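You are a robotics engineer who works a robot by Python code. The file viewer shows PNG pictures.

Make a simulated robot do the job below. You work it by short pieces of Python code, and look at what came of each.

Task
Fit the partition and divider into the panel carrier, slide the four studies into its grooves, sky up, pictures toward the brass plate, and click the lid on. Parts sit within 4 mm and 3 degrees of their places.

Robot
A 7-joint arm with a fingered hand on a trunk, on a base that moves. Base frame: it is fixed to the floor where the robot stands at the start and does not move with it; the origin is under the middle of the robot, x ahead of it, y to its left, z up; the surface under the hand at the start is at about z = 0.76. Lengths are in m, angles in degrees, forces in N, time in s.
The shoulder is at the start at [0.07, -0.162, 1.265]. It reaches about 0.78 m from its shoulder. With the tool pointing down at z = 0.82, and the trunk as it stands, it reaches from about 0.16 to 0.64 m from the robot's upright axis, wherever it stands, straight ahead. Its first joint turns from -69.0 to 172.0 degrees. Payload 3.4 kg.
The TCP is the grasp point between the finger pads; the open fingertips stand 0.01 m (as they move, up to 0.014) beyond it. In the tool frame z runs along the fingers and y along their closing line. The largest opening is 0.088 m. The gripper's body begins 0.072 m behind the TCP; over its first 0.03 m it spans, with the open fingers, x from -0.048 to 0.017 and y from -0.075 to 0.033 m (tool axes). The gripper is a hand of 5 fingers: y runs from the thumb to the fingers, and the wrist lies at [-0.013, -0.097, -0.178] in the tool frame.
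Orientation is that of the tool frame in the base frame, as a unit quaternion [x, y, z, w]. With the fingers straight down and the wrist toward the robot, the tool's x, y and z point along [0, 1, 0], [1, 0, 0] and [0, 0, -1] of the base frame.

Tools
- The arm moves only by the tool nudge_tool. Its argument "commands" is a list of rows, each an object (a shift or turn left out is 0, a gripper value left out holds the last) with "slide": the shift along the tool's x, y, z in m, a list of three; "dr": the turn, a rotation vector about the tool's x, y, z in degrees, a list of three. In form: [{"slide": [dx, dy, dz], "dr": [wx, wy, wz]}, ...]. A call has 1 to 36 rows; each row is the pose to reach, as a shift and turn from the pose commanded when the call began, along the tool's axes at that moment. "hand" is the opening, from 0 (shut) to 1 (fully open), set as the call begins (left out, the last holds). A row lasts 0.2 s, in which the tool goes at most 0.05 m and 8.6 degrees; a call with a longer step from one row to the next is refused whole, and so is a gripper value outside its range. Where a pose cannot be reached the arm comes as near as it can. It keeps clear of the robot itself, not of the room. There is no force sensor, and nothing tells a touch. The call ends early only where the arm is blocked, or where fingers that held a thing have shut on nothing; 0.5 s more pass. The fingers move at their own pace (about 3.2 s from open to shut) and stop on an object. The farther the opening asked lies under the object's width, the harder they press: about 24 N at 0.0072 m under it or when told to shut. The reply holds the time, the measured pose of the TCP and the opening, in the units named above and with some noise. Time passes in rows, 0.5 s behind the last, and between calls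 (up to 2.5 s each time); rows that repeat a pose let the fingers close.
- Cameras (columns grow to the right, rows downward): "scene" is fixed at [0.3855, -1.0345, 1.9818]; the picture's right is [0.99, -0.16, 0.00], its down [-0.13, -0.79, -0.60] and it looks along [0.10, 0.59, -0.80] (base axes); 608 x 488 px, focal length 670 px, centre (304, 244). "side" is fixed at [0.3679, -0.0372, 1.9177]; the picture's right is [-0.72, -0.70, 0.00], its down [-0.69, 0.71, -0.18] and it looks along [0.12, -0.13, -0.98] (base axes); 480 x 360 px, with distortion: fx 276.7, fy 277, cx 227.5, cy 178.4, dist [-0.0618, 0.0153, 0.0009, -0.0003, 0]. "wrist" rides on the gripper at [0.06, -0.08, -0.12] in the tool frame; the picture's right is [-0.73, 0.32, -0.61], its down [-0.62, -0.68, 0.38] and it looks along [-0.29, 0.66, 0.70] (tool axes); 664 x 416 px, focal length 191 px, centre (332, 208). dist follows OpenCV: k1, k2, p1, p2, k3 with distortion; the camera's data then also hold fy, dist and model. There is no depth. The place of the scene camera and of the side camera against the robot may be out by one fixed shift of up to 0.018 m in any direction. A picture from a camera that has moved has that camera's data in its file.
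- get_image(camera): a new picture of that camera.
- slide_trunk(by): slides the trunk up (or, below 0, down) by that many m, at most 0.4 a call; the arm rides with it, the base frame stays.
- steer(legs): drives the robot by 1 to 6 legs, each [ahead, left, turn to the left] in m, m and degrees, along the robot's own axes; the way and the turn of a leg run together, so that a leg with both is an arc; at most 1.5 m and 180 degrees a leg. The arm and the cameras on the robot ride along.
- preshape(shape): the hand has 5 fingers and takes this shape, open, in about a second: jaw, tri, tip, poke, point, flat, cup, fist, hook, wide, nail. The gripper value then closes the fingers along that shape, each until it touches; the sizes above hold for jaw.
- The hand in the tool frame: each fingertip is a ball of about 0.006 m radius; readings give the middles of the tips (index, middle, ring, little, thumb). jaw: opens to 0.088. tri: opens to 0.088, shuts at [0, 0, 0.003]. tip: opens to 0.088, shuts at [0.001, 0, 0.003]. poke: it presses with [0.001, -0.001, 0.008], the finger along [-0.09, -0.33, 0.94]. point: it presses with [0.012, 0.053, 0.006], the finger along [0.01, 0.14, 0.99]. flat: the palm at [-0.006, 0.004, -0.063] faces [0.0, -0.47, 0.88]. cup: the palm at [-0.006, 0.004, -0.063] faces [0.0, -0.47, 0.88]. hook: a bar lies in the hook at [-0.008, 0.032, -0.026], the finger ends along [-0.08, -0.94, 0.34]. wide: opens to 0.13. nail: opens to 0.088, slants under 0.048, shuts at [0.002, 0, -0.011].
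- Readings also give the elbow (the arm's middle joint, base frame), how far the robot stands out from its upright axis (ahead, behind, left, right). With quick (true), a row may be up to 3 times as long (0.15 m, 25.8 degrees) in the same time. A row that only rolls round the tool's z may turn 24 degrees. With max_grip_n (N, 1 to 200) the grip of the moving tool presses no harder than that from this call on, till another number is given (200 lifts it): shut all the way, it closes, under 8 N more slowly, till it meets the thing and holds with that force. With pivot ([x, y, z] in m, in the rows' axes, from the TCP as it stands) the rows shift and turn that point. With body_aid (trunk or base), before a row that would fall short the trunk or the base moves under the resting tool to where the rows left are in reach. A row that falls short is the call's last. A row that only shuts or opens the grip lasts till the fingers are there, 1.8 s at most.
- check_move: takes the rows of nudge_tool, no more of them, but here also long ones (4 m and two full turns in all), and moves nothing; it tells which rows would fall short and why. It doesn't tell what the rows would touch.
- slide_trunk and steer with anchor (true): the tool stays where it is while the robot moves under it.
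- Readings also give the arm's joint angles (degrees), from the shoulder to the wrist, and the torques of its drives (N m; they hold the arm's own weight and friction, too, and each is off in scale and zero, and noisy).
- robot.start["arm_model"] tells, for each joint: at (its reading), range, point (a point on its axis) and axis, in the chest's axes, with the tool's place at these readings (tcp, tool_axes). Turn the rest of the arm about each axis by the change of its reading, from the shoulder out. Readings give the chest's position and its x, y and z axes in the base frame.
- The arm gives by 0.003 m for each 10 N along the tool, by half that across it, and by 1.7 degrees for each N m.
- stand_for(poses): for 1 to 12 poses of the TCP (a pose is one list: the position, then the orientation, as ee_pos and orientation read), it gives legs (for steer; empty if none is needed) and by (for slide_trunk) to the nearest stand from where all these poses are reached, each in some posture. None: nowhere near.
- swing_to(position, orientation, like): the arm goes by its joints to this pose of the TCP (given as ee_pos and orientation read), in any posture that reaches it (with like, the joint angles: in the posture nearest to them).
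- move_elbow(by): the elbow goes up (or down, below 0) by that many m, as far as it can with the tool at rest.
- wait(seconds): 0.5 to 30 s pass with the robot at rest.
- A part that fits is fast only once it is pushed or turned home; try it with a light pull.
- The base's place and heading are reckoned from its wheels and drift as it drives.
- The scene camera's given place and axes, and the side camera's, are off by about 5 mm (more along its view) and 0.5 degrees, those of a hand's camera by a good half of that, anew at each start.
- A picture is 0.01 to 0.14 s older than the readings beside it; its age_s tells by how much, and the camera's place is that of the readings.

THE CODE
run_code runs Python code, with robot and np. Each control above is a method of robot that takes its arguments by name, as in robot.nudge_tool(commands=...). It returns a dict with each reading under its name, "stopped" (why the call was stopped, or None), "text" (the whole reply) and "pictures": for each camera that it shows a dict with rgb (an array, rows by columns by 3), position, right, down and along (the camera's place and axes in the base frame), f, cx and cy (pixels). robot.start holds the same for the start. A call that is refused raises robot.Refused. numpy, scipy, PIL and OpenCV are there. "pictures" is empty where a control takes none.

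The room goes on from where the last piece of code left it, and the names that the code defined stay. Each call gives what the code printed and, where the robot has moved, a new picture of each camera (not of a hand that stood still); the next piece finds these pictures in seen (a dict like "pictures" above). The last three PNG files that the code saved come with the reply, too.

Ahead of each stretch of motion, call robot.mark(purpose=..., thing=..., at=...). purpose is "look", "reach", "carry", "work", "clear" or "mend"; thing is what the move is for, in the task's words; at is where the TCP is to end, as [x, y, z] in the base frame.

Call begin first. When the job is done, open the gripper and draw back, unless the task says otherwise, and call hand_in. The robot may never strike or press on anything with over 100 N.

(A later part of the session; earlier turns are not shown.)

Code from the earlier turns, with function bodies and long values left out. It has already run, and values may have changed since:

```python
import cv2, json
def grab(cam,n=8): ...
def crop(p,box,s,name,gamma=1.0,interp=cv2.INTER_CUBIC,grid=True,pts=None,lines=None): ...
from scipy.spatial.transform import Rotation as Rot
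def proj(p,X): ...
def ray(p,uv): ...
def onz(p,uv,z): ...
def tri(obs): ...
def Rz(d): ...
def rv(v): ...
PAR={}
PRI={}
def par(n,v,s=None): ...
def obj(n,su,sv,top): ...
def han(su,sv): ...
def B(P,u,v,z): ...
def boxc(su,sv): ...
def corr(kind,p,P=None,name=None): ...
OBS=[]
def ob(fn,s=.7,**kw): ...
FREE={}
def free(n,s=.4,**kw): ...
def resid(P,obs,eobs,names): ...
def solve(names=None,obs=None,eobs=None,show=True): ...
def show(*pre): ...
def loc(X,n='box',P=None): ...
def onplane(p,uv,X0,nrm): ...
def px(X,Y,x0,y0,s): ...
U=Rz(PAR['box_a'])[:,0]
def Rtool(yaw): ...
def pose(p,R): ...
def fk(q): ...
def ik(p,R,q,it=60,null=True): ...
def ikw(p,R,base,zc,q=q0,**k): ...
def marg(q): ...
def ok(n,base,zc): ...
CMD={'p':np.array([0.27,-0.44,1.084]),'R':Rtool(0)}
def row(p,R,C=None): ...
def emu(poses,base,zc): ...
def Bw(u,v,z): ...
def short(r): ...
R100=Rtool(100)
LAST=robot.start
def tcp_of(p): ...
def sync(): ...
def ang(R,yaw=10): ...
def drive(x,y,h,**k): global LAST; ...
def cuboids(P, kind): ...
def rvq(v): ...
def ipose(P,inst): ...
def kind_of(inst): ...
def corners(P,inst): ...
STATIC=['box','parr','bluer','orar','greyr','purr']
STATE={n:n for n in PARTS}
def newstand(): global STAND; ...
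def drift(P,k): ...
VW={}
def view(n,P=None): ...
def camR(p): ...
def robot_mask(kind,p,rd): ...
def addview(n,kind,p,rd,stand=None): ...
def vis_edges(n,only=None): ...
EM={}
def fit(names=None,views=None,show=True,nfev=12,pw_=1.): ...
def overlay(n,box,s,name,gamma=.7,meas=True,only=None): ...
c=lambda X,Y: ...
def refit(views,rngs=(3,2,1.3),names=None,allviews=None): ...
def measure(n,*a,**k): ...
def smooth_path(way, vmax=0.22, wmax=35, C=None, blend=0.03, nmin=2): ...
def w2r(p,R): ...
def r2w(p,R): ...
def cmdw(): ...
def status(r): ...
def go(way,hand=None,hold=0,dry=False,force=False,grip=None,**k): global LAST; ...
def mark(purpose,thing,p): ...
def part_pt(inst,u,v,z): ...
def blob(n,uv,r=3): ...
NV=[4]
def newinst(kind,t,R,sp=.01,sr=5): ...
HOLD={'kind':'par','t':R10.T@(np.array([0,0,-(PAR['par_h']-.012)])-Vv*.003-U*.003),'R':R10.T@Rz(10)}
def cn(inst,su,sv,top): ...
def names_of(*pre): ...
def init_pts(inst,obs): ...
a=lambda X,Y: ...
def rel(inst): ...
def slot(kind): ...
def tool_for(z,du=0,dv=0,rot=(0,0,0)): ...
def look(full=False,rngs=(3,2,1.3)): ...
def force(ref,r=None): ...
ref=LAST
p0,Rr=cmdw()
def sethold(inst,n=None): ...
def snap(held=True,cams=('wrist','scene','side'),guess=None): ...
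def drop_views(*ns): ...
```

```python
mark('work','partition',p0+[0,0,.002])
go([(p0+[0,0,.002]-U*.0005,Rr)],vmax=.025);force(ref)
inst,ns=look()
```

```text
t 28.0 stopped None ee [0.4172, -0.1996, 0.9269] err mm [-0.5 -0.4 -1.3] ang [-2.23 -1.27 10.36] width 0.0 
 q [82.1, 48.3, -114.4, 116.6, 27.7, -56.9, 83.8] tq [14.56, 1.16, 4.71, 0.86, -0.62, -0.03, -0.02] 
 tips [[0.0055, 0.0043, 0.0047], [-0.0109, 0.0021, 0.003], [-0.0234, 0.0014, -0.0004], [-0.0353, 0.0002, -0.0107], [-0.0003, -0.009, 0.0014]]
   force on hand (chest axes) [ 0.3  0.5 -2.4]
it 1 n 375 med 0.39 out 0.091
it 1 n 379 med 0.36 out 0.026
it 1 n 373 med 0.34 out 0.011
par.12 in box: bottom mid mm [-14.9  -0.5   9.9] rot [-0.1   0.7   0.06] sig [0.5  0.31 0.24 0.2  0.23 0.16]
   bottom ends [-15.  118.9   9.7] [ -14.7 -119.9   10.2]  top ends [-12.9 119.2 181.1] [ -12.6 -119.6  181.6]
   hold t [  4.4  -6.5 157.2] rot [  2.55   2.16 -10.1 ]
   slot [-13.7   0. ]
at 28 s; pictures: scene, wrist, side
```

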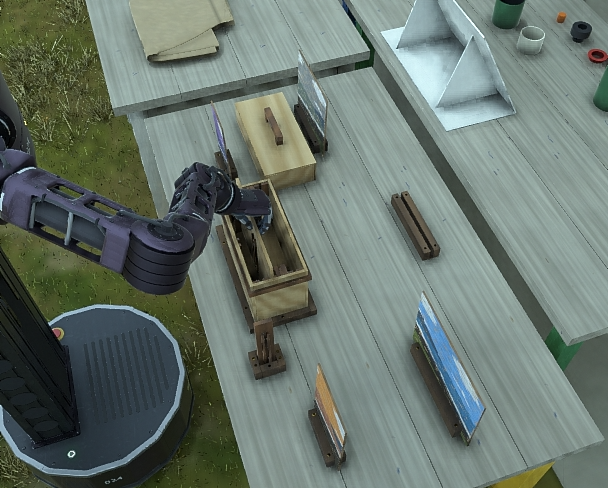

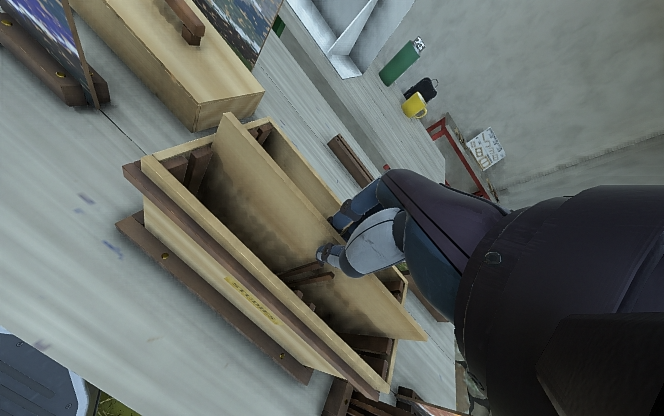

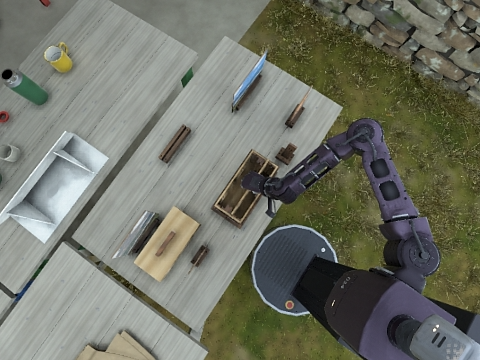

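```python
mark('carry','partition',p0-[0,0,.0025])
go([(p0-[0,0,.0025]-U*.0005,Rr)],vmax=.02)
mark('clear','partition',p0+[0,0,.06])
go(None,hand=.25)
go([(p0+[0,0,.06],Rr)],vmax=.15)
HOLD.clear()
gd=part_pt('div',0,0,PAR['div_h']-.009)
mark('reach','divider',gd)
LAST=robot.preshape(shape='tri');status(LAST)
go([(gd+[0,0,.045],R100)],hand=.4,wmax=30)
newinst('par',B(PAR,PAR['c_g2'],0,.0063),Rz(PAR['box_a']),.002,.6)
_,ns=snap(False)
refit(ns,(3,2,1.3),names_of(STATE['par'],ns[0],'div','dr'),None)
rel(STATE['par']);show('div','dr_')
overlay(ns[0],(100,100,500,416),3,'a.png');overlay(ns[1],(205,160,340,390),5,'b.png')
```

```text
t 29.1 stopped None ee [0.4172, -0.1991, 0.9236] err mm [-0.5  0.1 -0.1] ang [-2.41 -1.42 10.46] width 0.0 
 q [81.5, 48.3, -114.4, 116.0, 27.1, -56.5, 84.0] tq [13.27, 0.66, 4.65, 0.12, -0.76, -0.01, 0.01] 
 tips [[0.0062, 0.0043, 0.0034], [-0.011, 0.0017, 0.0019], [-0.0228, -0.0005, -0.0005], [-0.0353, 0.0002, -0.0107], [-0.0005, -0.0097, 0.0026]]
t 30.3 stopped None ee [0.4187, -0.2007, 0.9236] err mm [ 1.  -1.5 -0.1] ang [-2.23 -1.27 10.46] width 0.0229 
 q [81.4, 48.3, -114.4, 115.9, 27.1, -56.3, 83.8] tq [12.75, 0.75, 4.08, 0.67, -0.47, 0.01, 0.02] 
 tips [[0.0041, 0.0173, 0.0021], [-0.009, 0.0166, 0.0028], [-0.0234, 0.017, 0.0007], [-0.0367, 0.0191, -0.0099], [0.0002, -0.0178, 0.002]]
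t 31.8 stopped None ee [0.4182, -0.1992, 0.9863] err mm [-0.  -0.1  0.1] ang [-2.23 -1.27 10.46] width 0.0231 
 q [90.4, 50.7, -112.7, 121.7, 37.3, -60.3, 79.4] tq [12.75, -0.05, 4.39, 0.05, -0.49, 0.06, 0.01] 
 tips [[0.0041, 0.0173, 0.0021], [-0.009, 0.0166, 0.0028], [-0.0231, 0.0186, 0.0007], [-0.0367, 0.0191, -0.0099], [0.0002, -0.0178, 0.002]]
t 32.7 stopped None ee [0.4195, -0.1993, 0.9862] err mm [ 1.3 -0.2 -0. ] ang [-2.23 -1.27 10.46] width 0.0816 
 q [90.3, 50.8, -112.8, 121.8, 37.2, -60.3, 79.3] tq [12.91, 0.3, 4.38, 0.36, -0.49, 0.06, 0.0] 
 tips [[0.0068, 0.0484, 0.0023], [-0.0065, 0.0489, 0.0034], [-0.0212, -0.0063, -0.0438], [-0.0314, -0.0073, -0.0485], [0.001, -0.0486, 0.001]]
t 36.5 stopped None ee [0.4109, -0.4256, 0.968] err mm [-0.5  0.3  1.5] ang [ 0.08 -0.1  90.21] width 0.0354 
 q [83.6, 69.5, -106.0, 73.7, 133.6, -70.7, -100.7] tq [10.54, 0.95, 4.42, -0.5, 0.53, -0.21, 0.02] 
 tips [[0.0067, 0.0228, 0.0026], [-0.0067, 0.0238, 0.003], [-0.021, -0.0064, -0.0457], [-0.0309, -0.0071, -0.0526], [0.0002, -0.0245, 0.0016]]
it 2 n 4023 med 0.35 out 0.021
it 2 n 4008 med 0.34 out 0.012
it 1 n 4003 med 0.34 out 0.011
par.13 in box: bottom mid mm [-12.9   3.6   6.5] rot [-0.7   1.34 -0.02] sig [1.14 1.74 0.74 0.49 0.41 0.27]
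   bottom ends [-12.9 123.    5.1] [ -12.9 -115.7    8. ]  top ends [ -8.8 125.1 176.4] [  -8.9 -113.6  179.3]
div_x=0.4083(0.0001) div_y=-0.4312(0.0001) div_a=9.2260(0.5498) div_t=0.0333(0.0002) div_w=0.0075(0.0002) div_h=0.1696(0.0001)
dr_u=0.0006(0.0004) dr_g=0.0065(0.0004) dr_w=0.0039(0.0004) dr_d=0.0044(0.0017) dr_z=0.1355(0.0022)
at 36 s; pictures: scene, wrist, side, a.png, b.png
```

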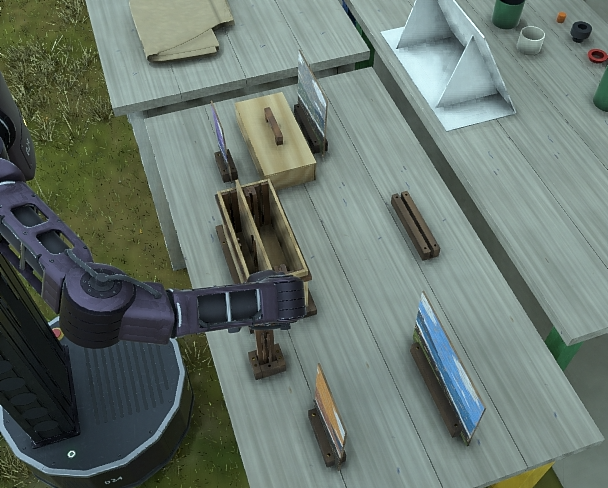

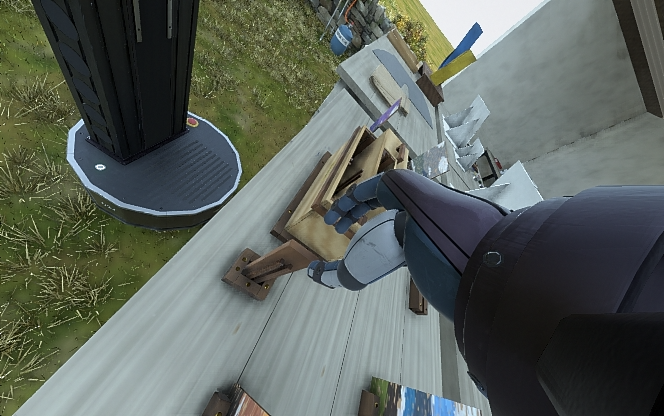

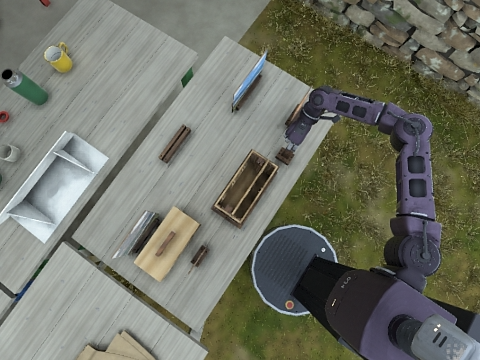

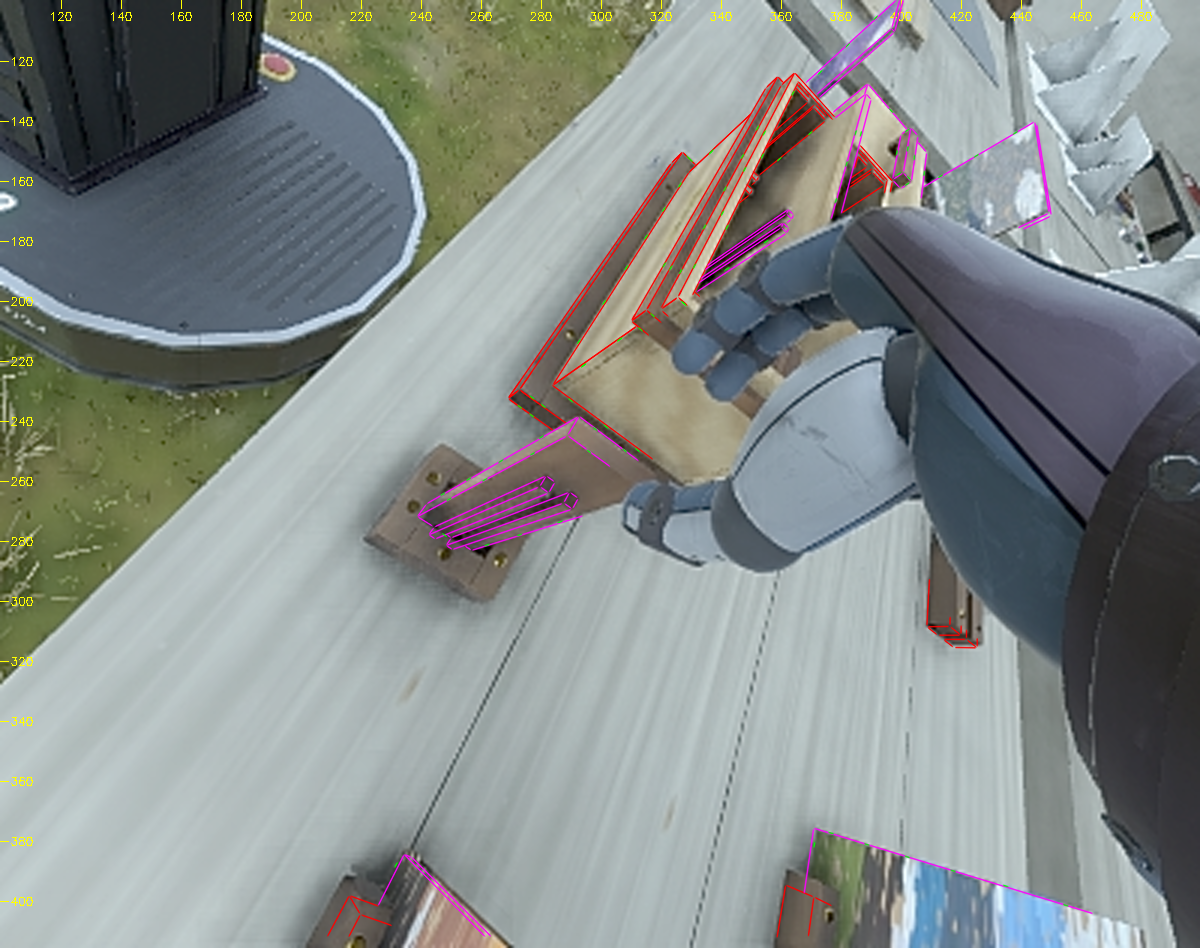

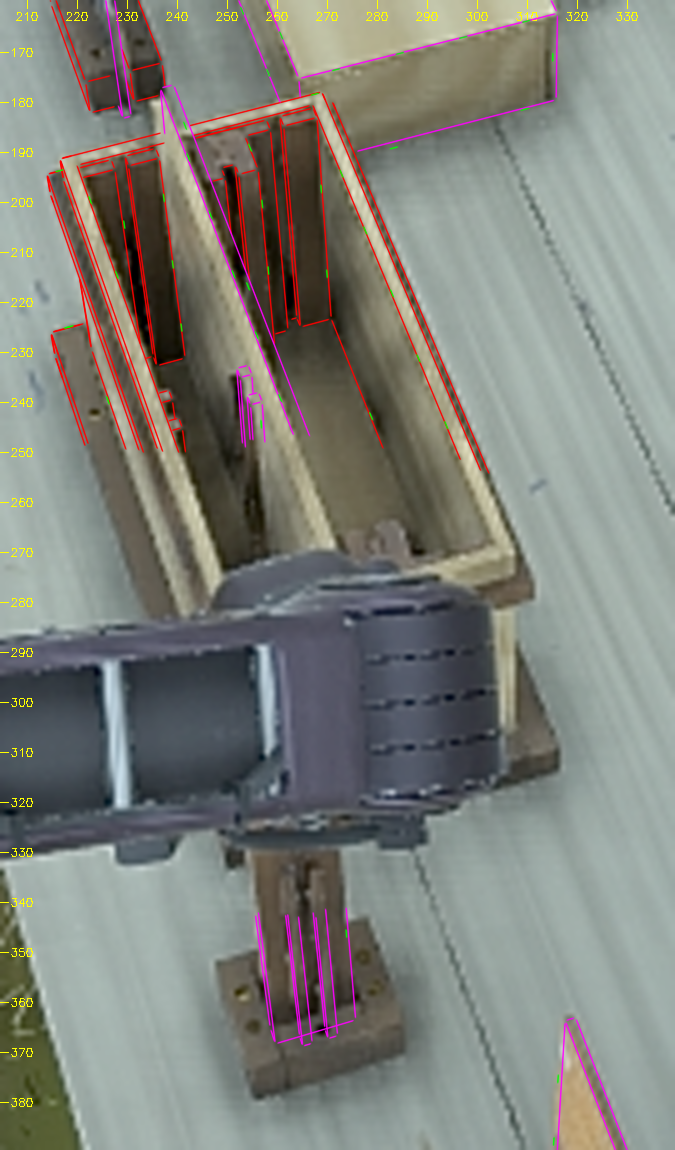

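```python
def place_inst(inst,z=.0063,sp=.0005,sr=.25):
    u,v=slot(kind_of(inst));X=B(PAR,u,v,z)
    for k,val,s in (('x',X[0],sp),('y',X[1],sp),('z',z,sp),('a',PAR['box_a'],sr),('ru',0,.1),('rv',0,sr)): par(f'{inst}_{k}',val,s)
place_inst('par.13')
a=lambda X,Y:px(X,Y,100,100,3)
for nm,uv in (('d1',a(434,477)),('d2',a(413,506)),('d3',a(445,553)),('s2',a(570,335))):
    print(nm,uv,proj(view('w13'),FREE[nm](PAR)));free(nm,w13=uv)
par('div_ru',0,.5);par('div_rv',0,.5)
drop_views('w10','sc10','sd10','w11','sc11','sd11','w12','sc12','sd12','sc6','sd6','sc7','sd7')
refit(ns,(1.5,1.3,1.2))
rel(STATE['par']);show('scene','wrist','st','zt','box','div','dr_','w13')
overlay(ns[0],(210,220,330,310),10,'a.png');overlay(ns[1],(205,160,340,390),5,'b.png')
```

```text
d1 (244.33333333333334, 258.66666666666663) [[243.9647 258.9698]]
d2 (237.33333333333334, 268.33333333333337) [[237.4583 268.3086]]
d3 (248.0, 284.0) [[248.0728 283.7203]]
s2 (289.66666666666663, 211.33333333333331) [[290.2249 210.975 ]]
it 1 n 2634 med 0.35 out 0.01
it 1 n 2631 med 0.35 out 0.01
it 1 n 2632 med 0.35 out 0.01
par.13 in box: bottom mid mm [-14.2   0.2   6.3] rot [-0.   -0.09  0.11] sig [0.47 0.49 0.41 0.1  0.2  0.17]
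   bottom ends [-14.4 119.6   6.2] [ -14.  -119.2    6.3]  top ends [-14.7 119.6 177.8] [ -14.2 -119.2  177.8]
scene_tx=0.0067(0.0018) scene_rx=-0.2510(0.0369) scene_ty=0.0083(0.0013) scene_ry=-0.3099(0.0792) scene_tz=0.0026(0.0021) scene_rz=0.0688(0.1019)
wrist_tx=-0.0016(0.0006) wrist_rx=-0.3182(0.0759) wrist_ty=-0.0010(0.0006) wrist_ry=-0.0369(0.0597) wrist_tz=-0.0022(0.0010) wrist_rz=0.1488(0.0786)
st1_x=0.0010(0.0010) st1_y=-0.0014(0.0011) st1_a=-0.4497(0.1218) st2_x=0.0000(0.0008) st2_y=-0.0022(0.0012) st2_a=-0.3962(0.1150)
zt=0.7614(0.0010)
box_x=0.4291(0.0007) box_y=-0.2055(0.0010) box_a=9.9062(0.1236) box_hu=0.0577(0.0001) box_hv=0.1265(0.0002) box_h=0.1476(0.0003)
div_x=0.4081(0.0007) div_y=-0.4310(0.0009) div_a=9.2984(0.5571) div_t=0.0333(0.0002) div_w=0.0074(0.0002) div_h=0.1696(0.0004) div_ru=0.1166(0.0884) div_rv=-0.0859(0.0716)
dr_u=0.0005(0.0003) dr_g=0.0065(0.0004) dr_w=0.0040(0.0003) dr_d=0.0048(0.0006) dr_z=0.1364(0.0014)
w13_dx=0.0003(0.0006) w13_ex=-0.2142(0.0618) w13_dy=-0.0003(0.0006) w13_ey=0.0595(0.0631) w13_dz=0.0007(0.0004) w13_ez=-0.0270(0.0664)
at 36 s; pictures: a.png, b.png
```

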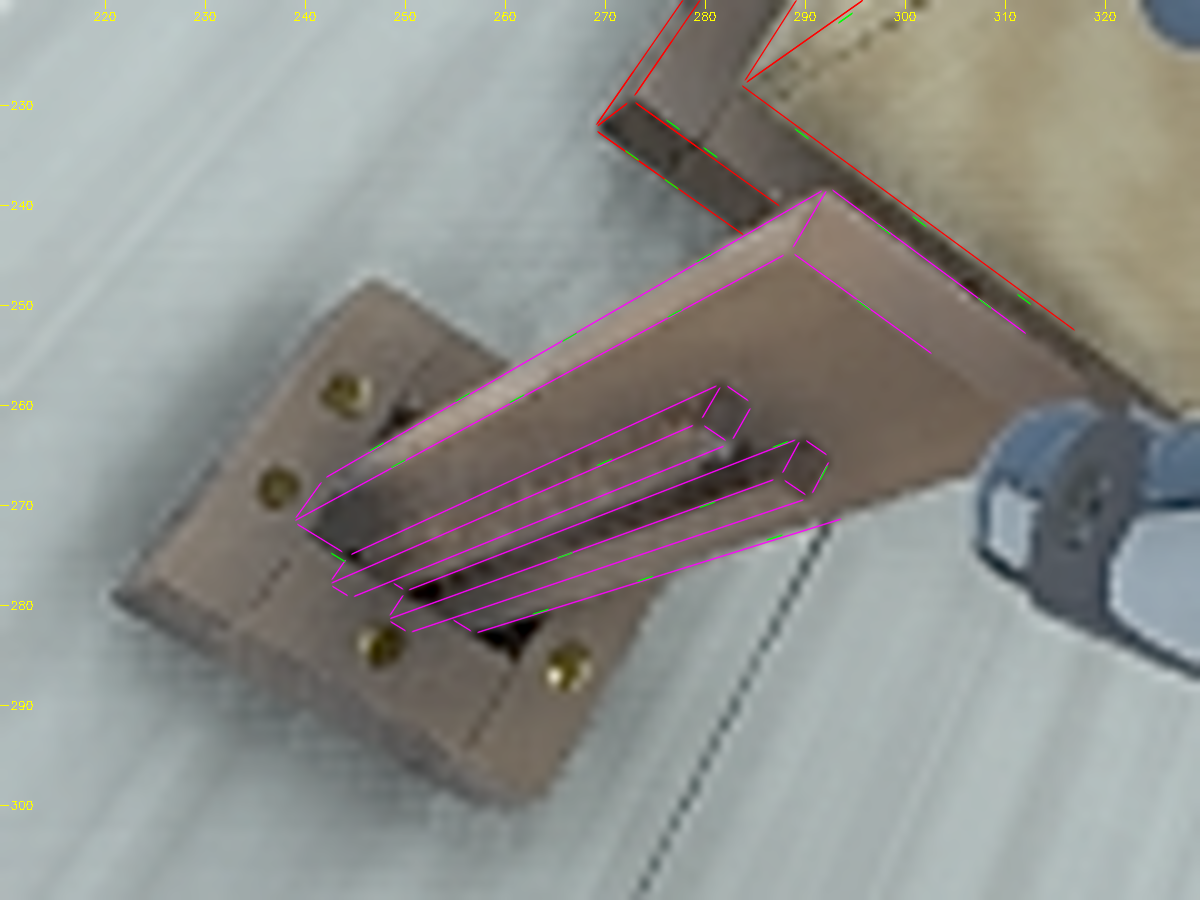

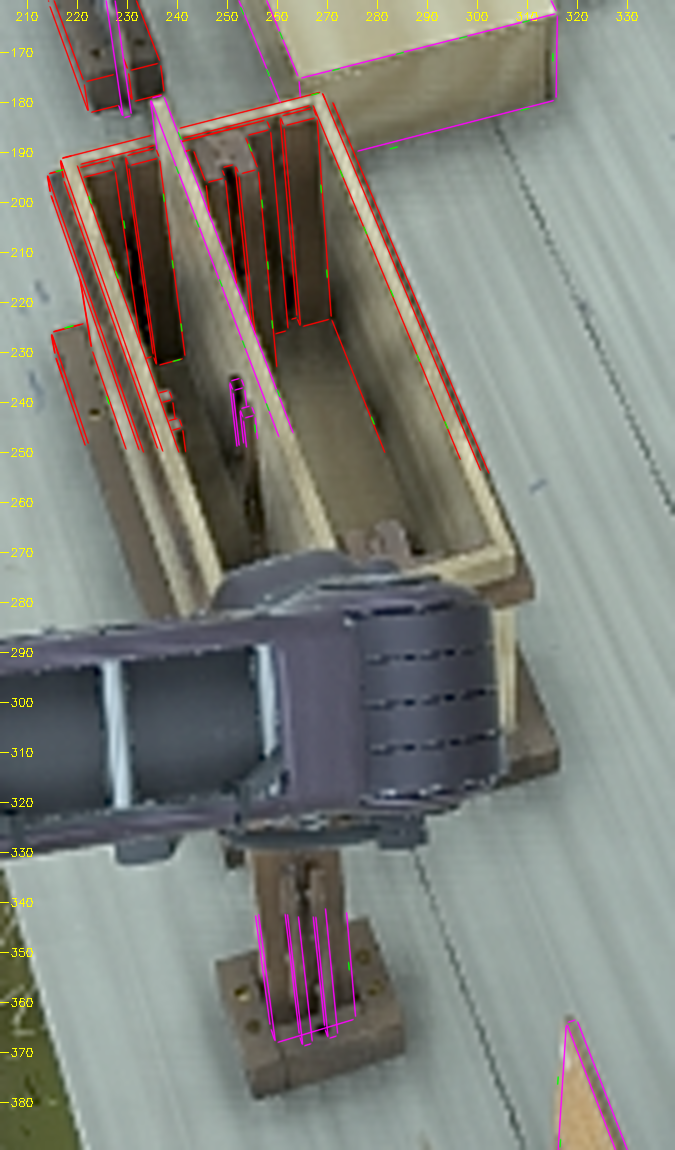

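```python
U=Rz(PAR['box_a'])[:,0];Vv=Rz(PAR['box_a'])[:,1];R10=Rtool(PAR['box_a']);R100=Rtool(PAR['box_a']+90)
gd=part_pt('div',-.0015,.001,PAR['div_h']-.011)
def take(kind,g,R,ydrift=-.001):
    t,Rp=ipose(PAR,STATE[kind]);HOLD.clear();HOLD.update(kind=kind,t=R.T@(t-g)+[0,ydrift,0],R=R.T@Rz(PAR['box_a']))
take('div',gd,R100)
hov=tool_for(.19)
go([(gd,R100),(gd+[0,0,.07],R100),(gd+Vv*.03+[0,0,.185],R100),hov],dry=True)
mark('reach','divider',gd)
go([(gd,R100)],vmax=.1)
go(None,hand=0,grip=14,hold=1)
crop(grab('wrist',6),(210,190,400,320),6,'a.png',.7)
```

```text
NOT MOVED 12 every row is in reach
t 37.7 stopped None ee [0.4074, -0.4262, 0.9204] err mm [-0.7 -1.2  0.3] ang [ 0.08 -0.1  90.21] width 0.0354 
 q [78.1, 66.2, -108.7, 69.3, 137.5, -65.7, -107.1] tq [11.03, 2.01, 3.7, -0.67, 0.39, -0.14, 0.02] 
 tips [[0.0067, 0.0228, 0.0026], [-0.0067, 0.0238, 0.003], [-0.021, -0.0064, -0.0457], [-0.0309, -0.0071, -0.0526], [0.0002, -0.0245, 0.0016]]
t 40.1 stopped None ee [0.4089, -0.4251, 0.9195] err mm [ 0.8 -0.1 -0.6] ang [ 0.    0.   90.21] width 0.003 
 q [78.0, 66.1, -108.7, 69.3, 137.5, -65.5, -107.1] tq [11.37, 2.02, 3.89, -0.56, 0.43, -0.24, 0.01] 
 tips [[0.008, 0.0051, 0.0036], [-0.0087, 0.0047, 0.003], [-0.0213, -0.0066, -0.0522], [-0.031, -0.0069, -0.057], [0.0006, -0.0097, 0.002]]
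at 40 s; pictures: scene, wrist, side, a.png
```

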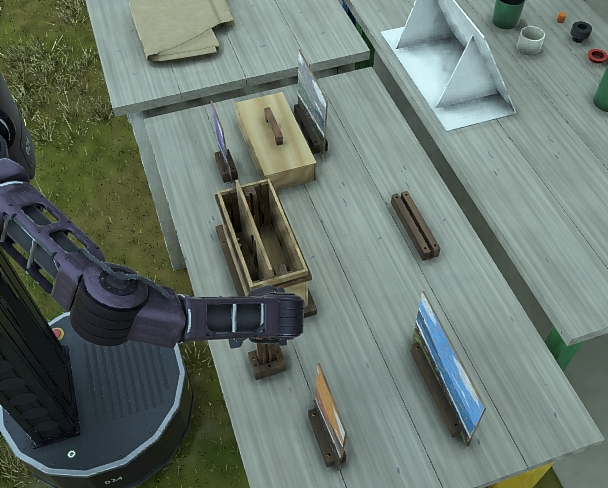

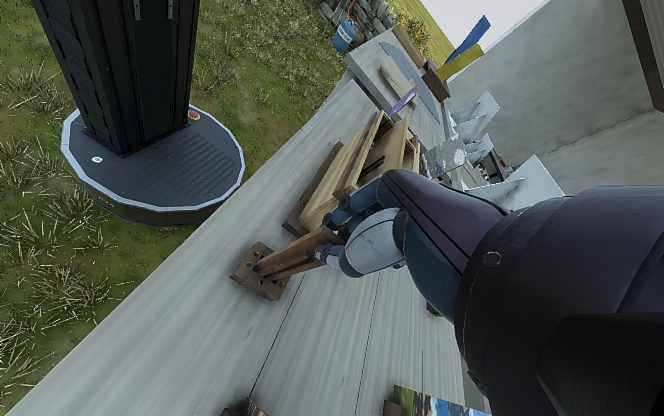

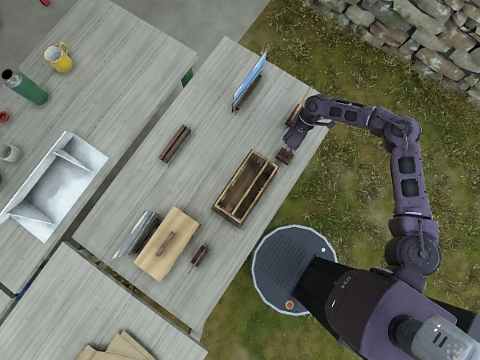

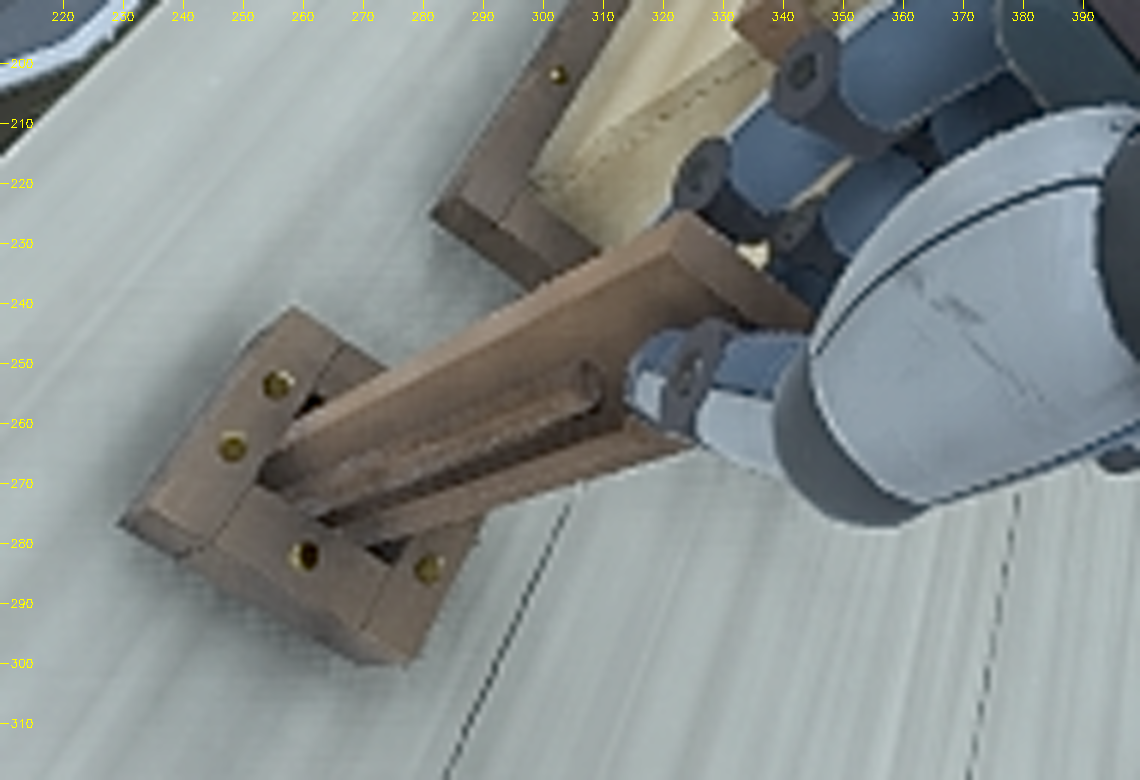

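```python
mark('carry','divider',tool_for(.0065)[0])
go([(gd+[0,0,.08],R100),(gd+Vv*.025+[0,0,.19],R100),hov],vmax=.15,blend=.03)
inst,ns=snap()
overlay(ns[0],(190,190,360,330),7,'a.png');overlay(ns[1],(205,160,320,300),7,'b.png');overlay(ns[2],(205,140,305,240),8,'c.png')
```

```text
t 43.5 stopped None ee [0.3962, -0.218, 1.1101] err mm [-0.3  1.3  0. ] ang [ 0.    0.   90.21] width 0.0018 
 q [106.6, 56.0, -108.0, 100.6, 128.6, -61.1, -56.8] tq [13.21, -0.63, 4.97, -0.62, 0.31, 0.24, 0.01] 
 tips [[0.0067, 0.0058, 0.0042], [-0.008, 0.005, 0.0041], [-0.0219, -0.0032, -0.0548], [-0.0314, -0.0046, -0.0586], [0.0006, -0.0097, 0.002]]
at 44 s; pictures: scene, wrist, side, a.png, b.png, c.png
```

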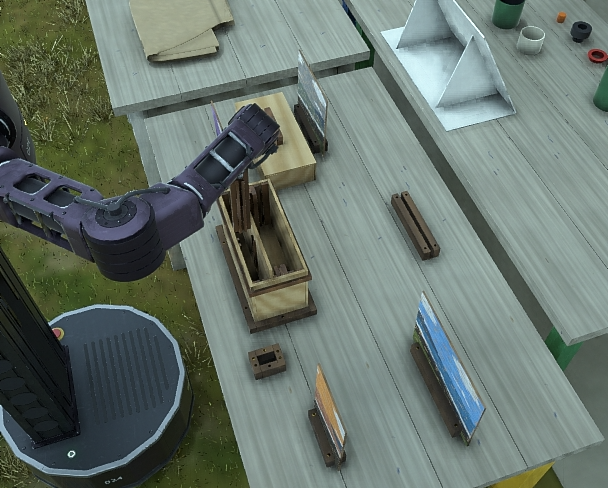

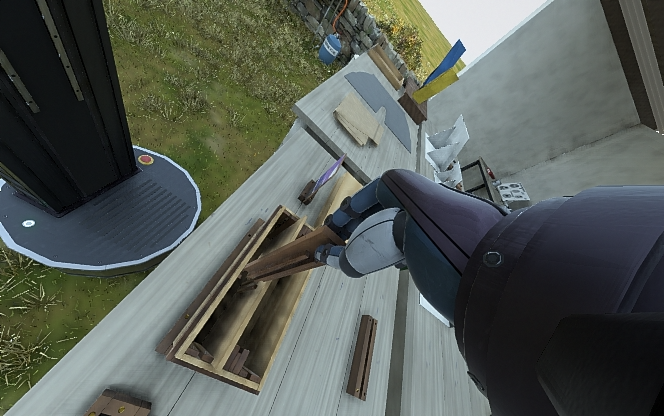

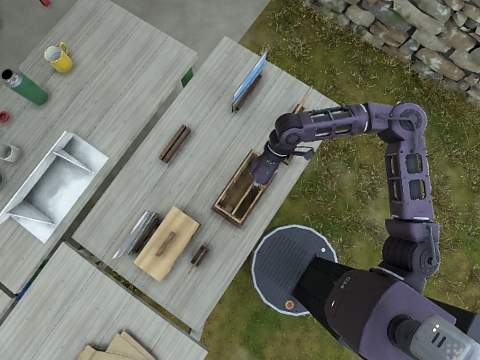

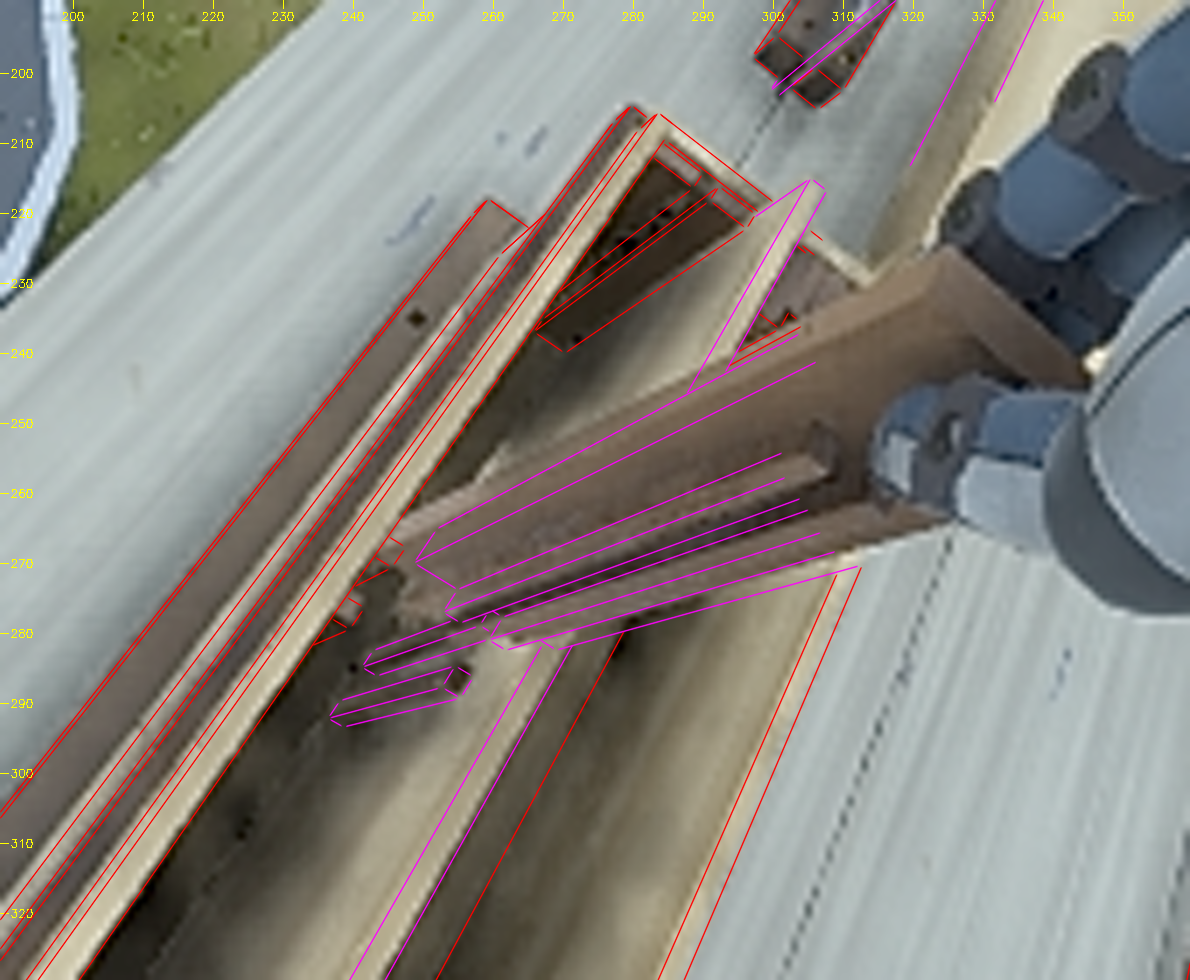

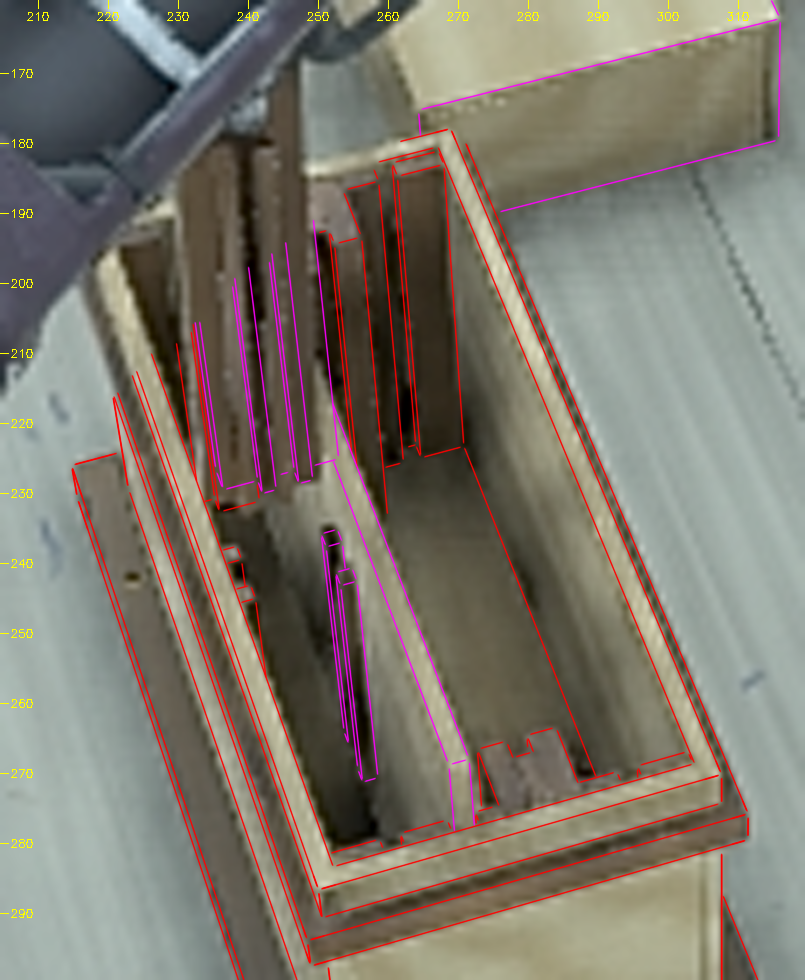

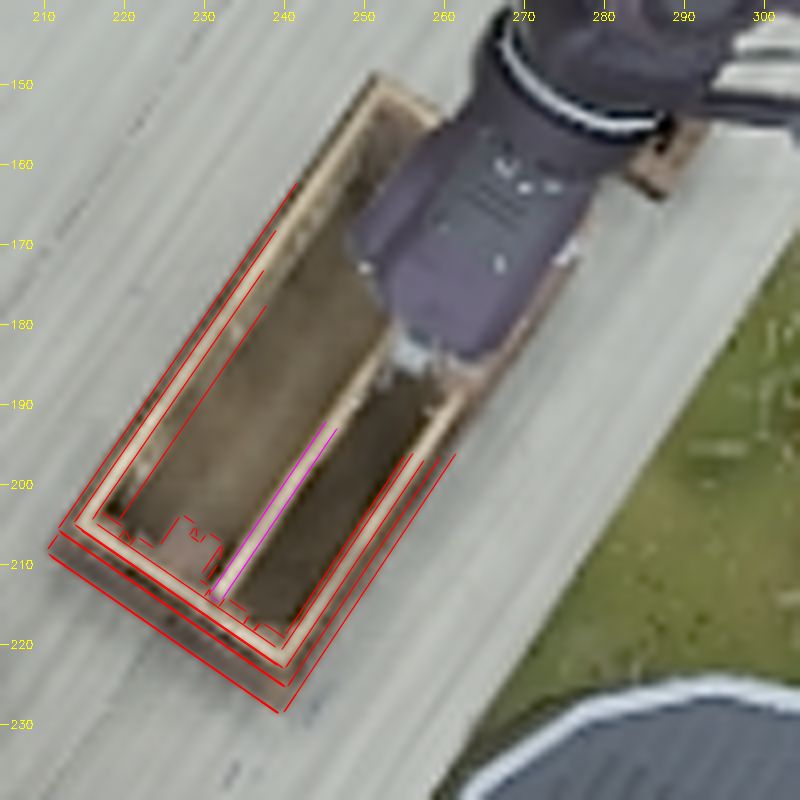

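```python
print(inst,ns)
crop(VW[ns[0]]['p'],(228,215,352,300),11,'a.png',.65);crop(VW[ns[1]]['p'],(220,160,275,255),13,'b.png',.65)
```

```text
div.14 ['w14', 'sc14', 'sd14']
at 44 s; pictures: a.png, b.png
```

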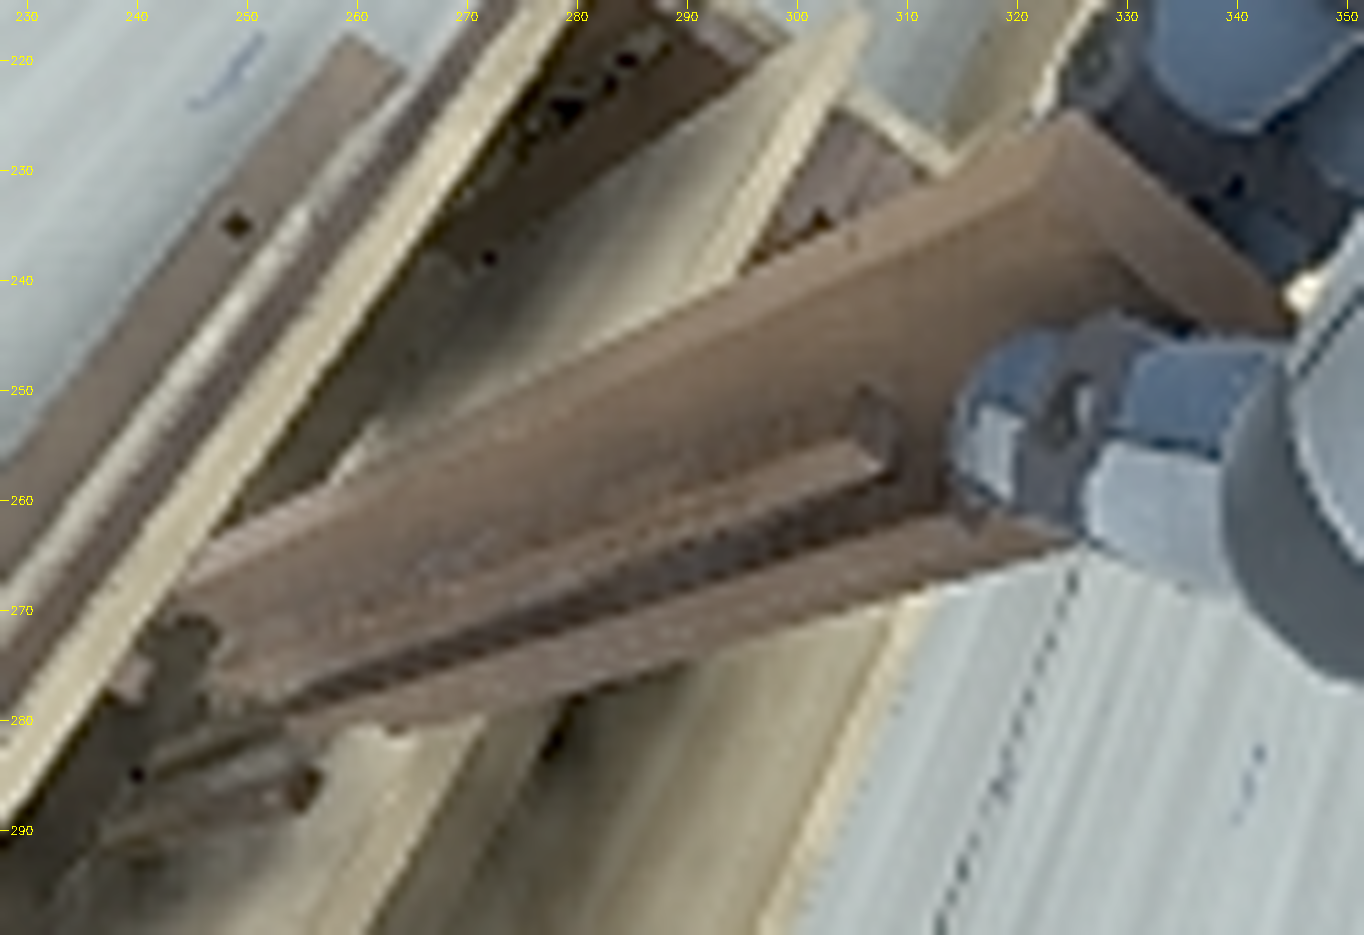

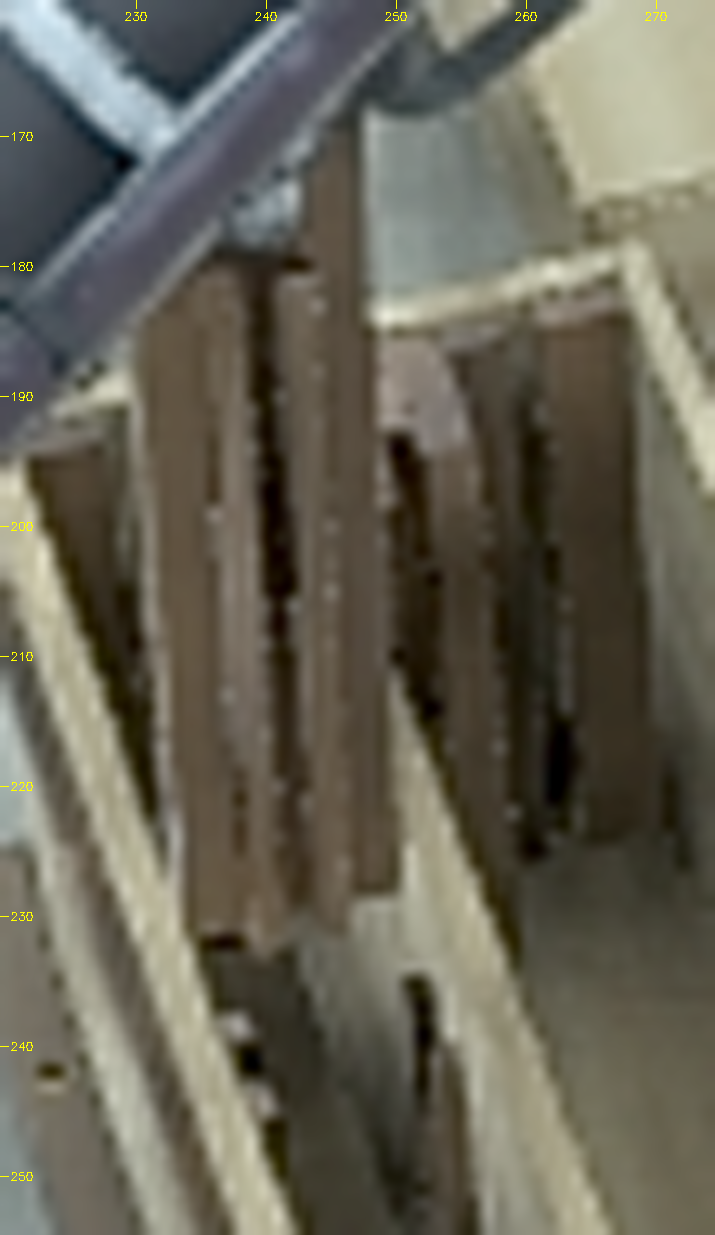

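```python
_rm=robot_mask
SHUT=np.array([(323,221),(324,213),(337,203),(345,193),(376,177),(393,164),(420,168),(508,205),(560,184),(664,180),(664,416),(466,416),(450,330),(415,303),(402,268),(360,280),(345,277),(336,270),(324,266),(314,262),(312,255),(316,246),(328,241),(344,243),(346,238),(329,224)])
def robot_mask(kind,p,rd):
    if kind=='wrist' and rd['width']<.012:
        m=np.zeros(p['rgb'].shape[:2],np.uint8);cv2.fillPoly(m,[SHUT],1);return m
    m=_rm(kind,p,rd)
    return cv2.erode(m,cv2.getStructuringElement(cv2.MORPH_ELLIPSE,(19,19))) if kind=='scene' else m
for n in ns: VW[n]['mask']=robot_mask(VW[n]['kind'],view(n),VW[n]['rd'])
a=lambda X,Y:px(X,Y,228,215,11);b=lambda X,Y:px(X,Y,220,160,13)
measure('w14',2);EM['w14']=[r for r in EM['w14'] if r[0]!=inst];fit(names_of('w14'),['w14'])
init_pts(inst,[((-1,1,1),'w14',a(1073,110)),((-1,-1,1),'w14',a(1036,190)),((1,-1,0),'w14',a(395,735)),((-1,-1,0),'w14',a(172,600)),((1,-1,0),'sc14',b(402,889)),((-1,-1,0),'sc14',b(190,938))])
rel(inst)
refit(ns,(1.5,1.3),names_of(inst,ns[0]),ns);refit(ns,(1.3,1.2))
rel(inst);sethold(inst);rel('par.13');show('div_','dr_','pr_','c_r');print(slot('div'))
overlay(ns[0],(228,215,352,300),11,'a.png',.65);overlay(ns[1],(220,160,275,255),13,'b.png',.65)
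```

```text
it 1 n 104 med 0.32 out 0.038
init res [-0.1 -0.   0.   0.   0.2  0.2  0.1 -0.2  0.1 -0.2 -0.2  0.  -0.8 -0.6 -0.2  0.  -0.7  0.8]
div.14 in box: bottom mid mm [-39.9 -18.3 188.4] rot [-2.27  2.62  0.15] sig [0. 0. 0. 0. 0. 0.]
   bottom ends [-23.3 -18.3 187.7] [-56.6 -18.3 189.2]  top ends [-15.6 -11.6 357. ] [-48.8 -11.6 358.5]
it 1 n 269 med 0.34 out 0.004
it 1 n 269 med 0.35 out 0.004
it 1 n 2900 med 0.34 out 0.01
it 1 n 2908 med 0.34 out 0.009
div.14 in box: bottom mid mm [-40.1 -18.4 188.5] rot [-2.19  2.63 -1.45] sig [0.66 0.96 0.92 0.22 0.17 0.66]
   bottom ends [-23.4 -18.9 187.7] [-56.8 -18.  189.2]  top ends [-15.6 -12.5 357.2] [-48.9 -11.6 358.7]
   hold t [  4.5  -4.9 160.1] rot [  0.34   3.8  -91.4 ]
par.13 in box: bottom mid mm [-14.3   0.1   6.3] rot [-0.01 -0.09  0.05] sig [0.46 0.48 0.41 0.1  0.18 0.13]
   bottom ends [-14.4 119.5   6.3] [ -14.2 -119.4    6.4]  top ends [-14.7 119.5 178. ] [ -14.5 -119.3  178.1]
div_x=0.4080(0.0007) div_y=-0.4309(0.0008) div_a=9.5474(0.4955) div_t=0.0334(0.0002) div_w=0.0075(0.0002) div_h=0.1698(0.0004) div_ru=0.1119(0.0881) div_rv=-0.0871(0.0702)
dr_u=0.0004(0.0002) dr_g=0.0062(0.0003) dr_w=0.0043(0.0002) dr_d=0.0053(0.0004) dr_z=0.1368(0.0008)
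pr_v=-0.0148(0.0001) pr_g=0.0097(0.0001) pr_z0=0.0347(0.0010) pr_z1=0.1340(0.0009)
c_rv=-0.0151(0.0001) c_rg=0.0097(0.0002) c_rw=0.0050(0.0001) c_rd=0.0049(0.0001)
(-0.034231702428213766, -0.015071581372488303)
at 44 s; pictures: a.png, b.png
```

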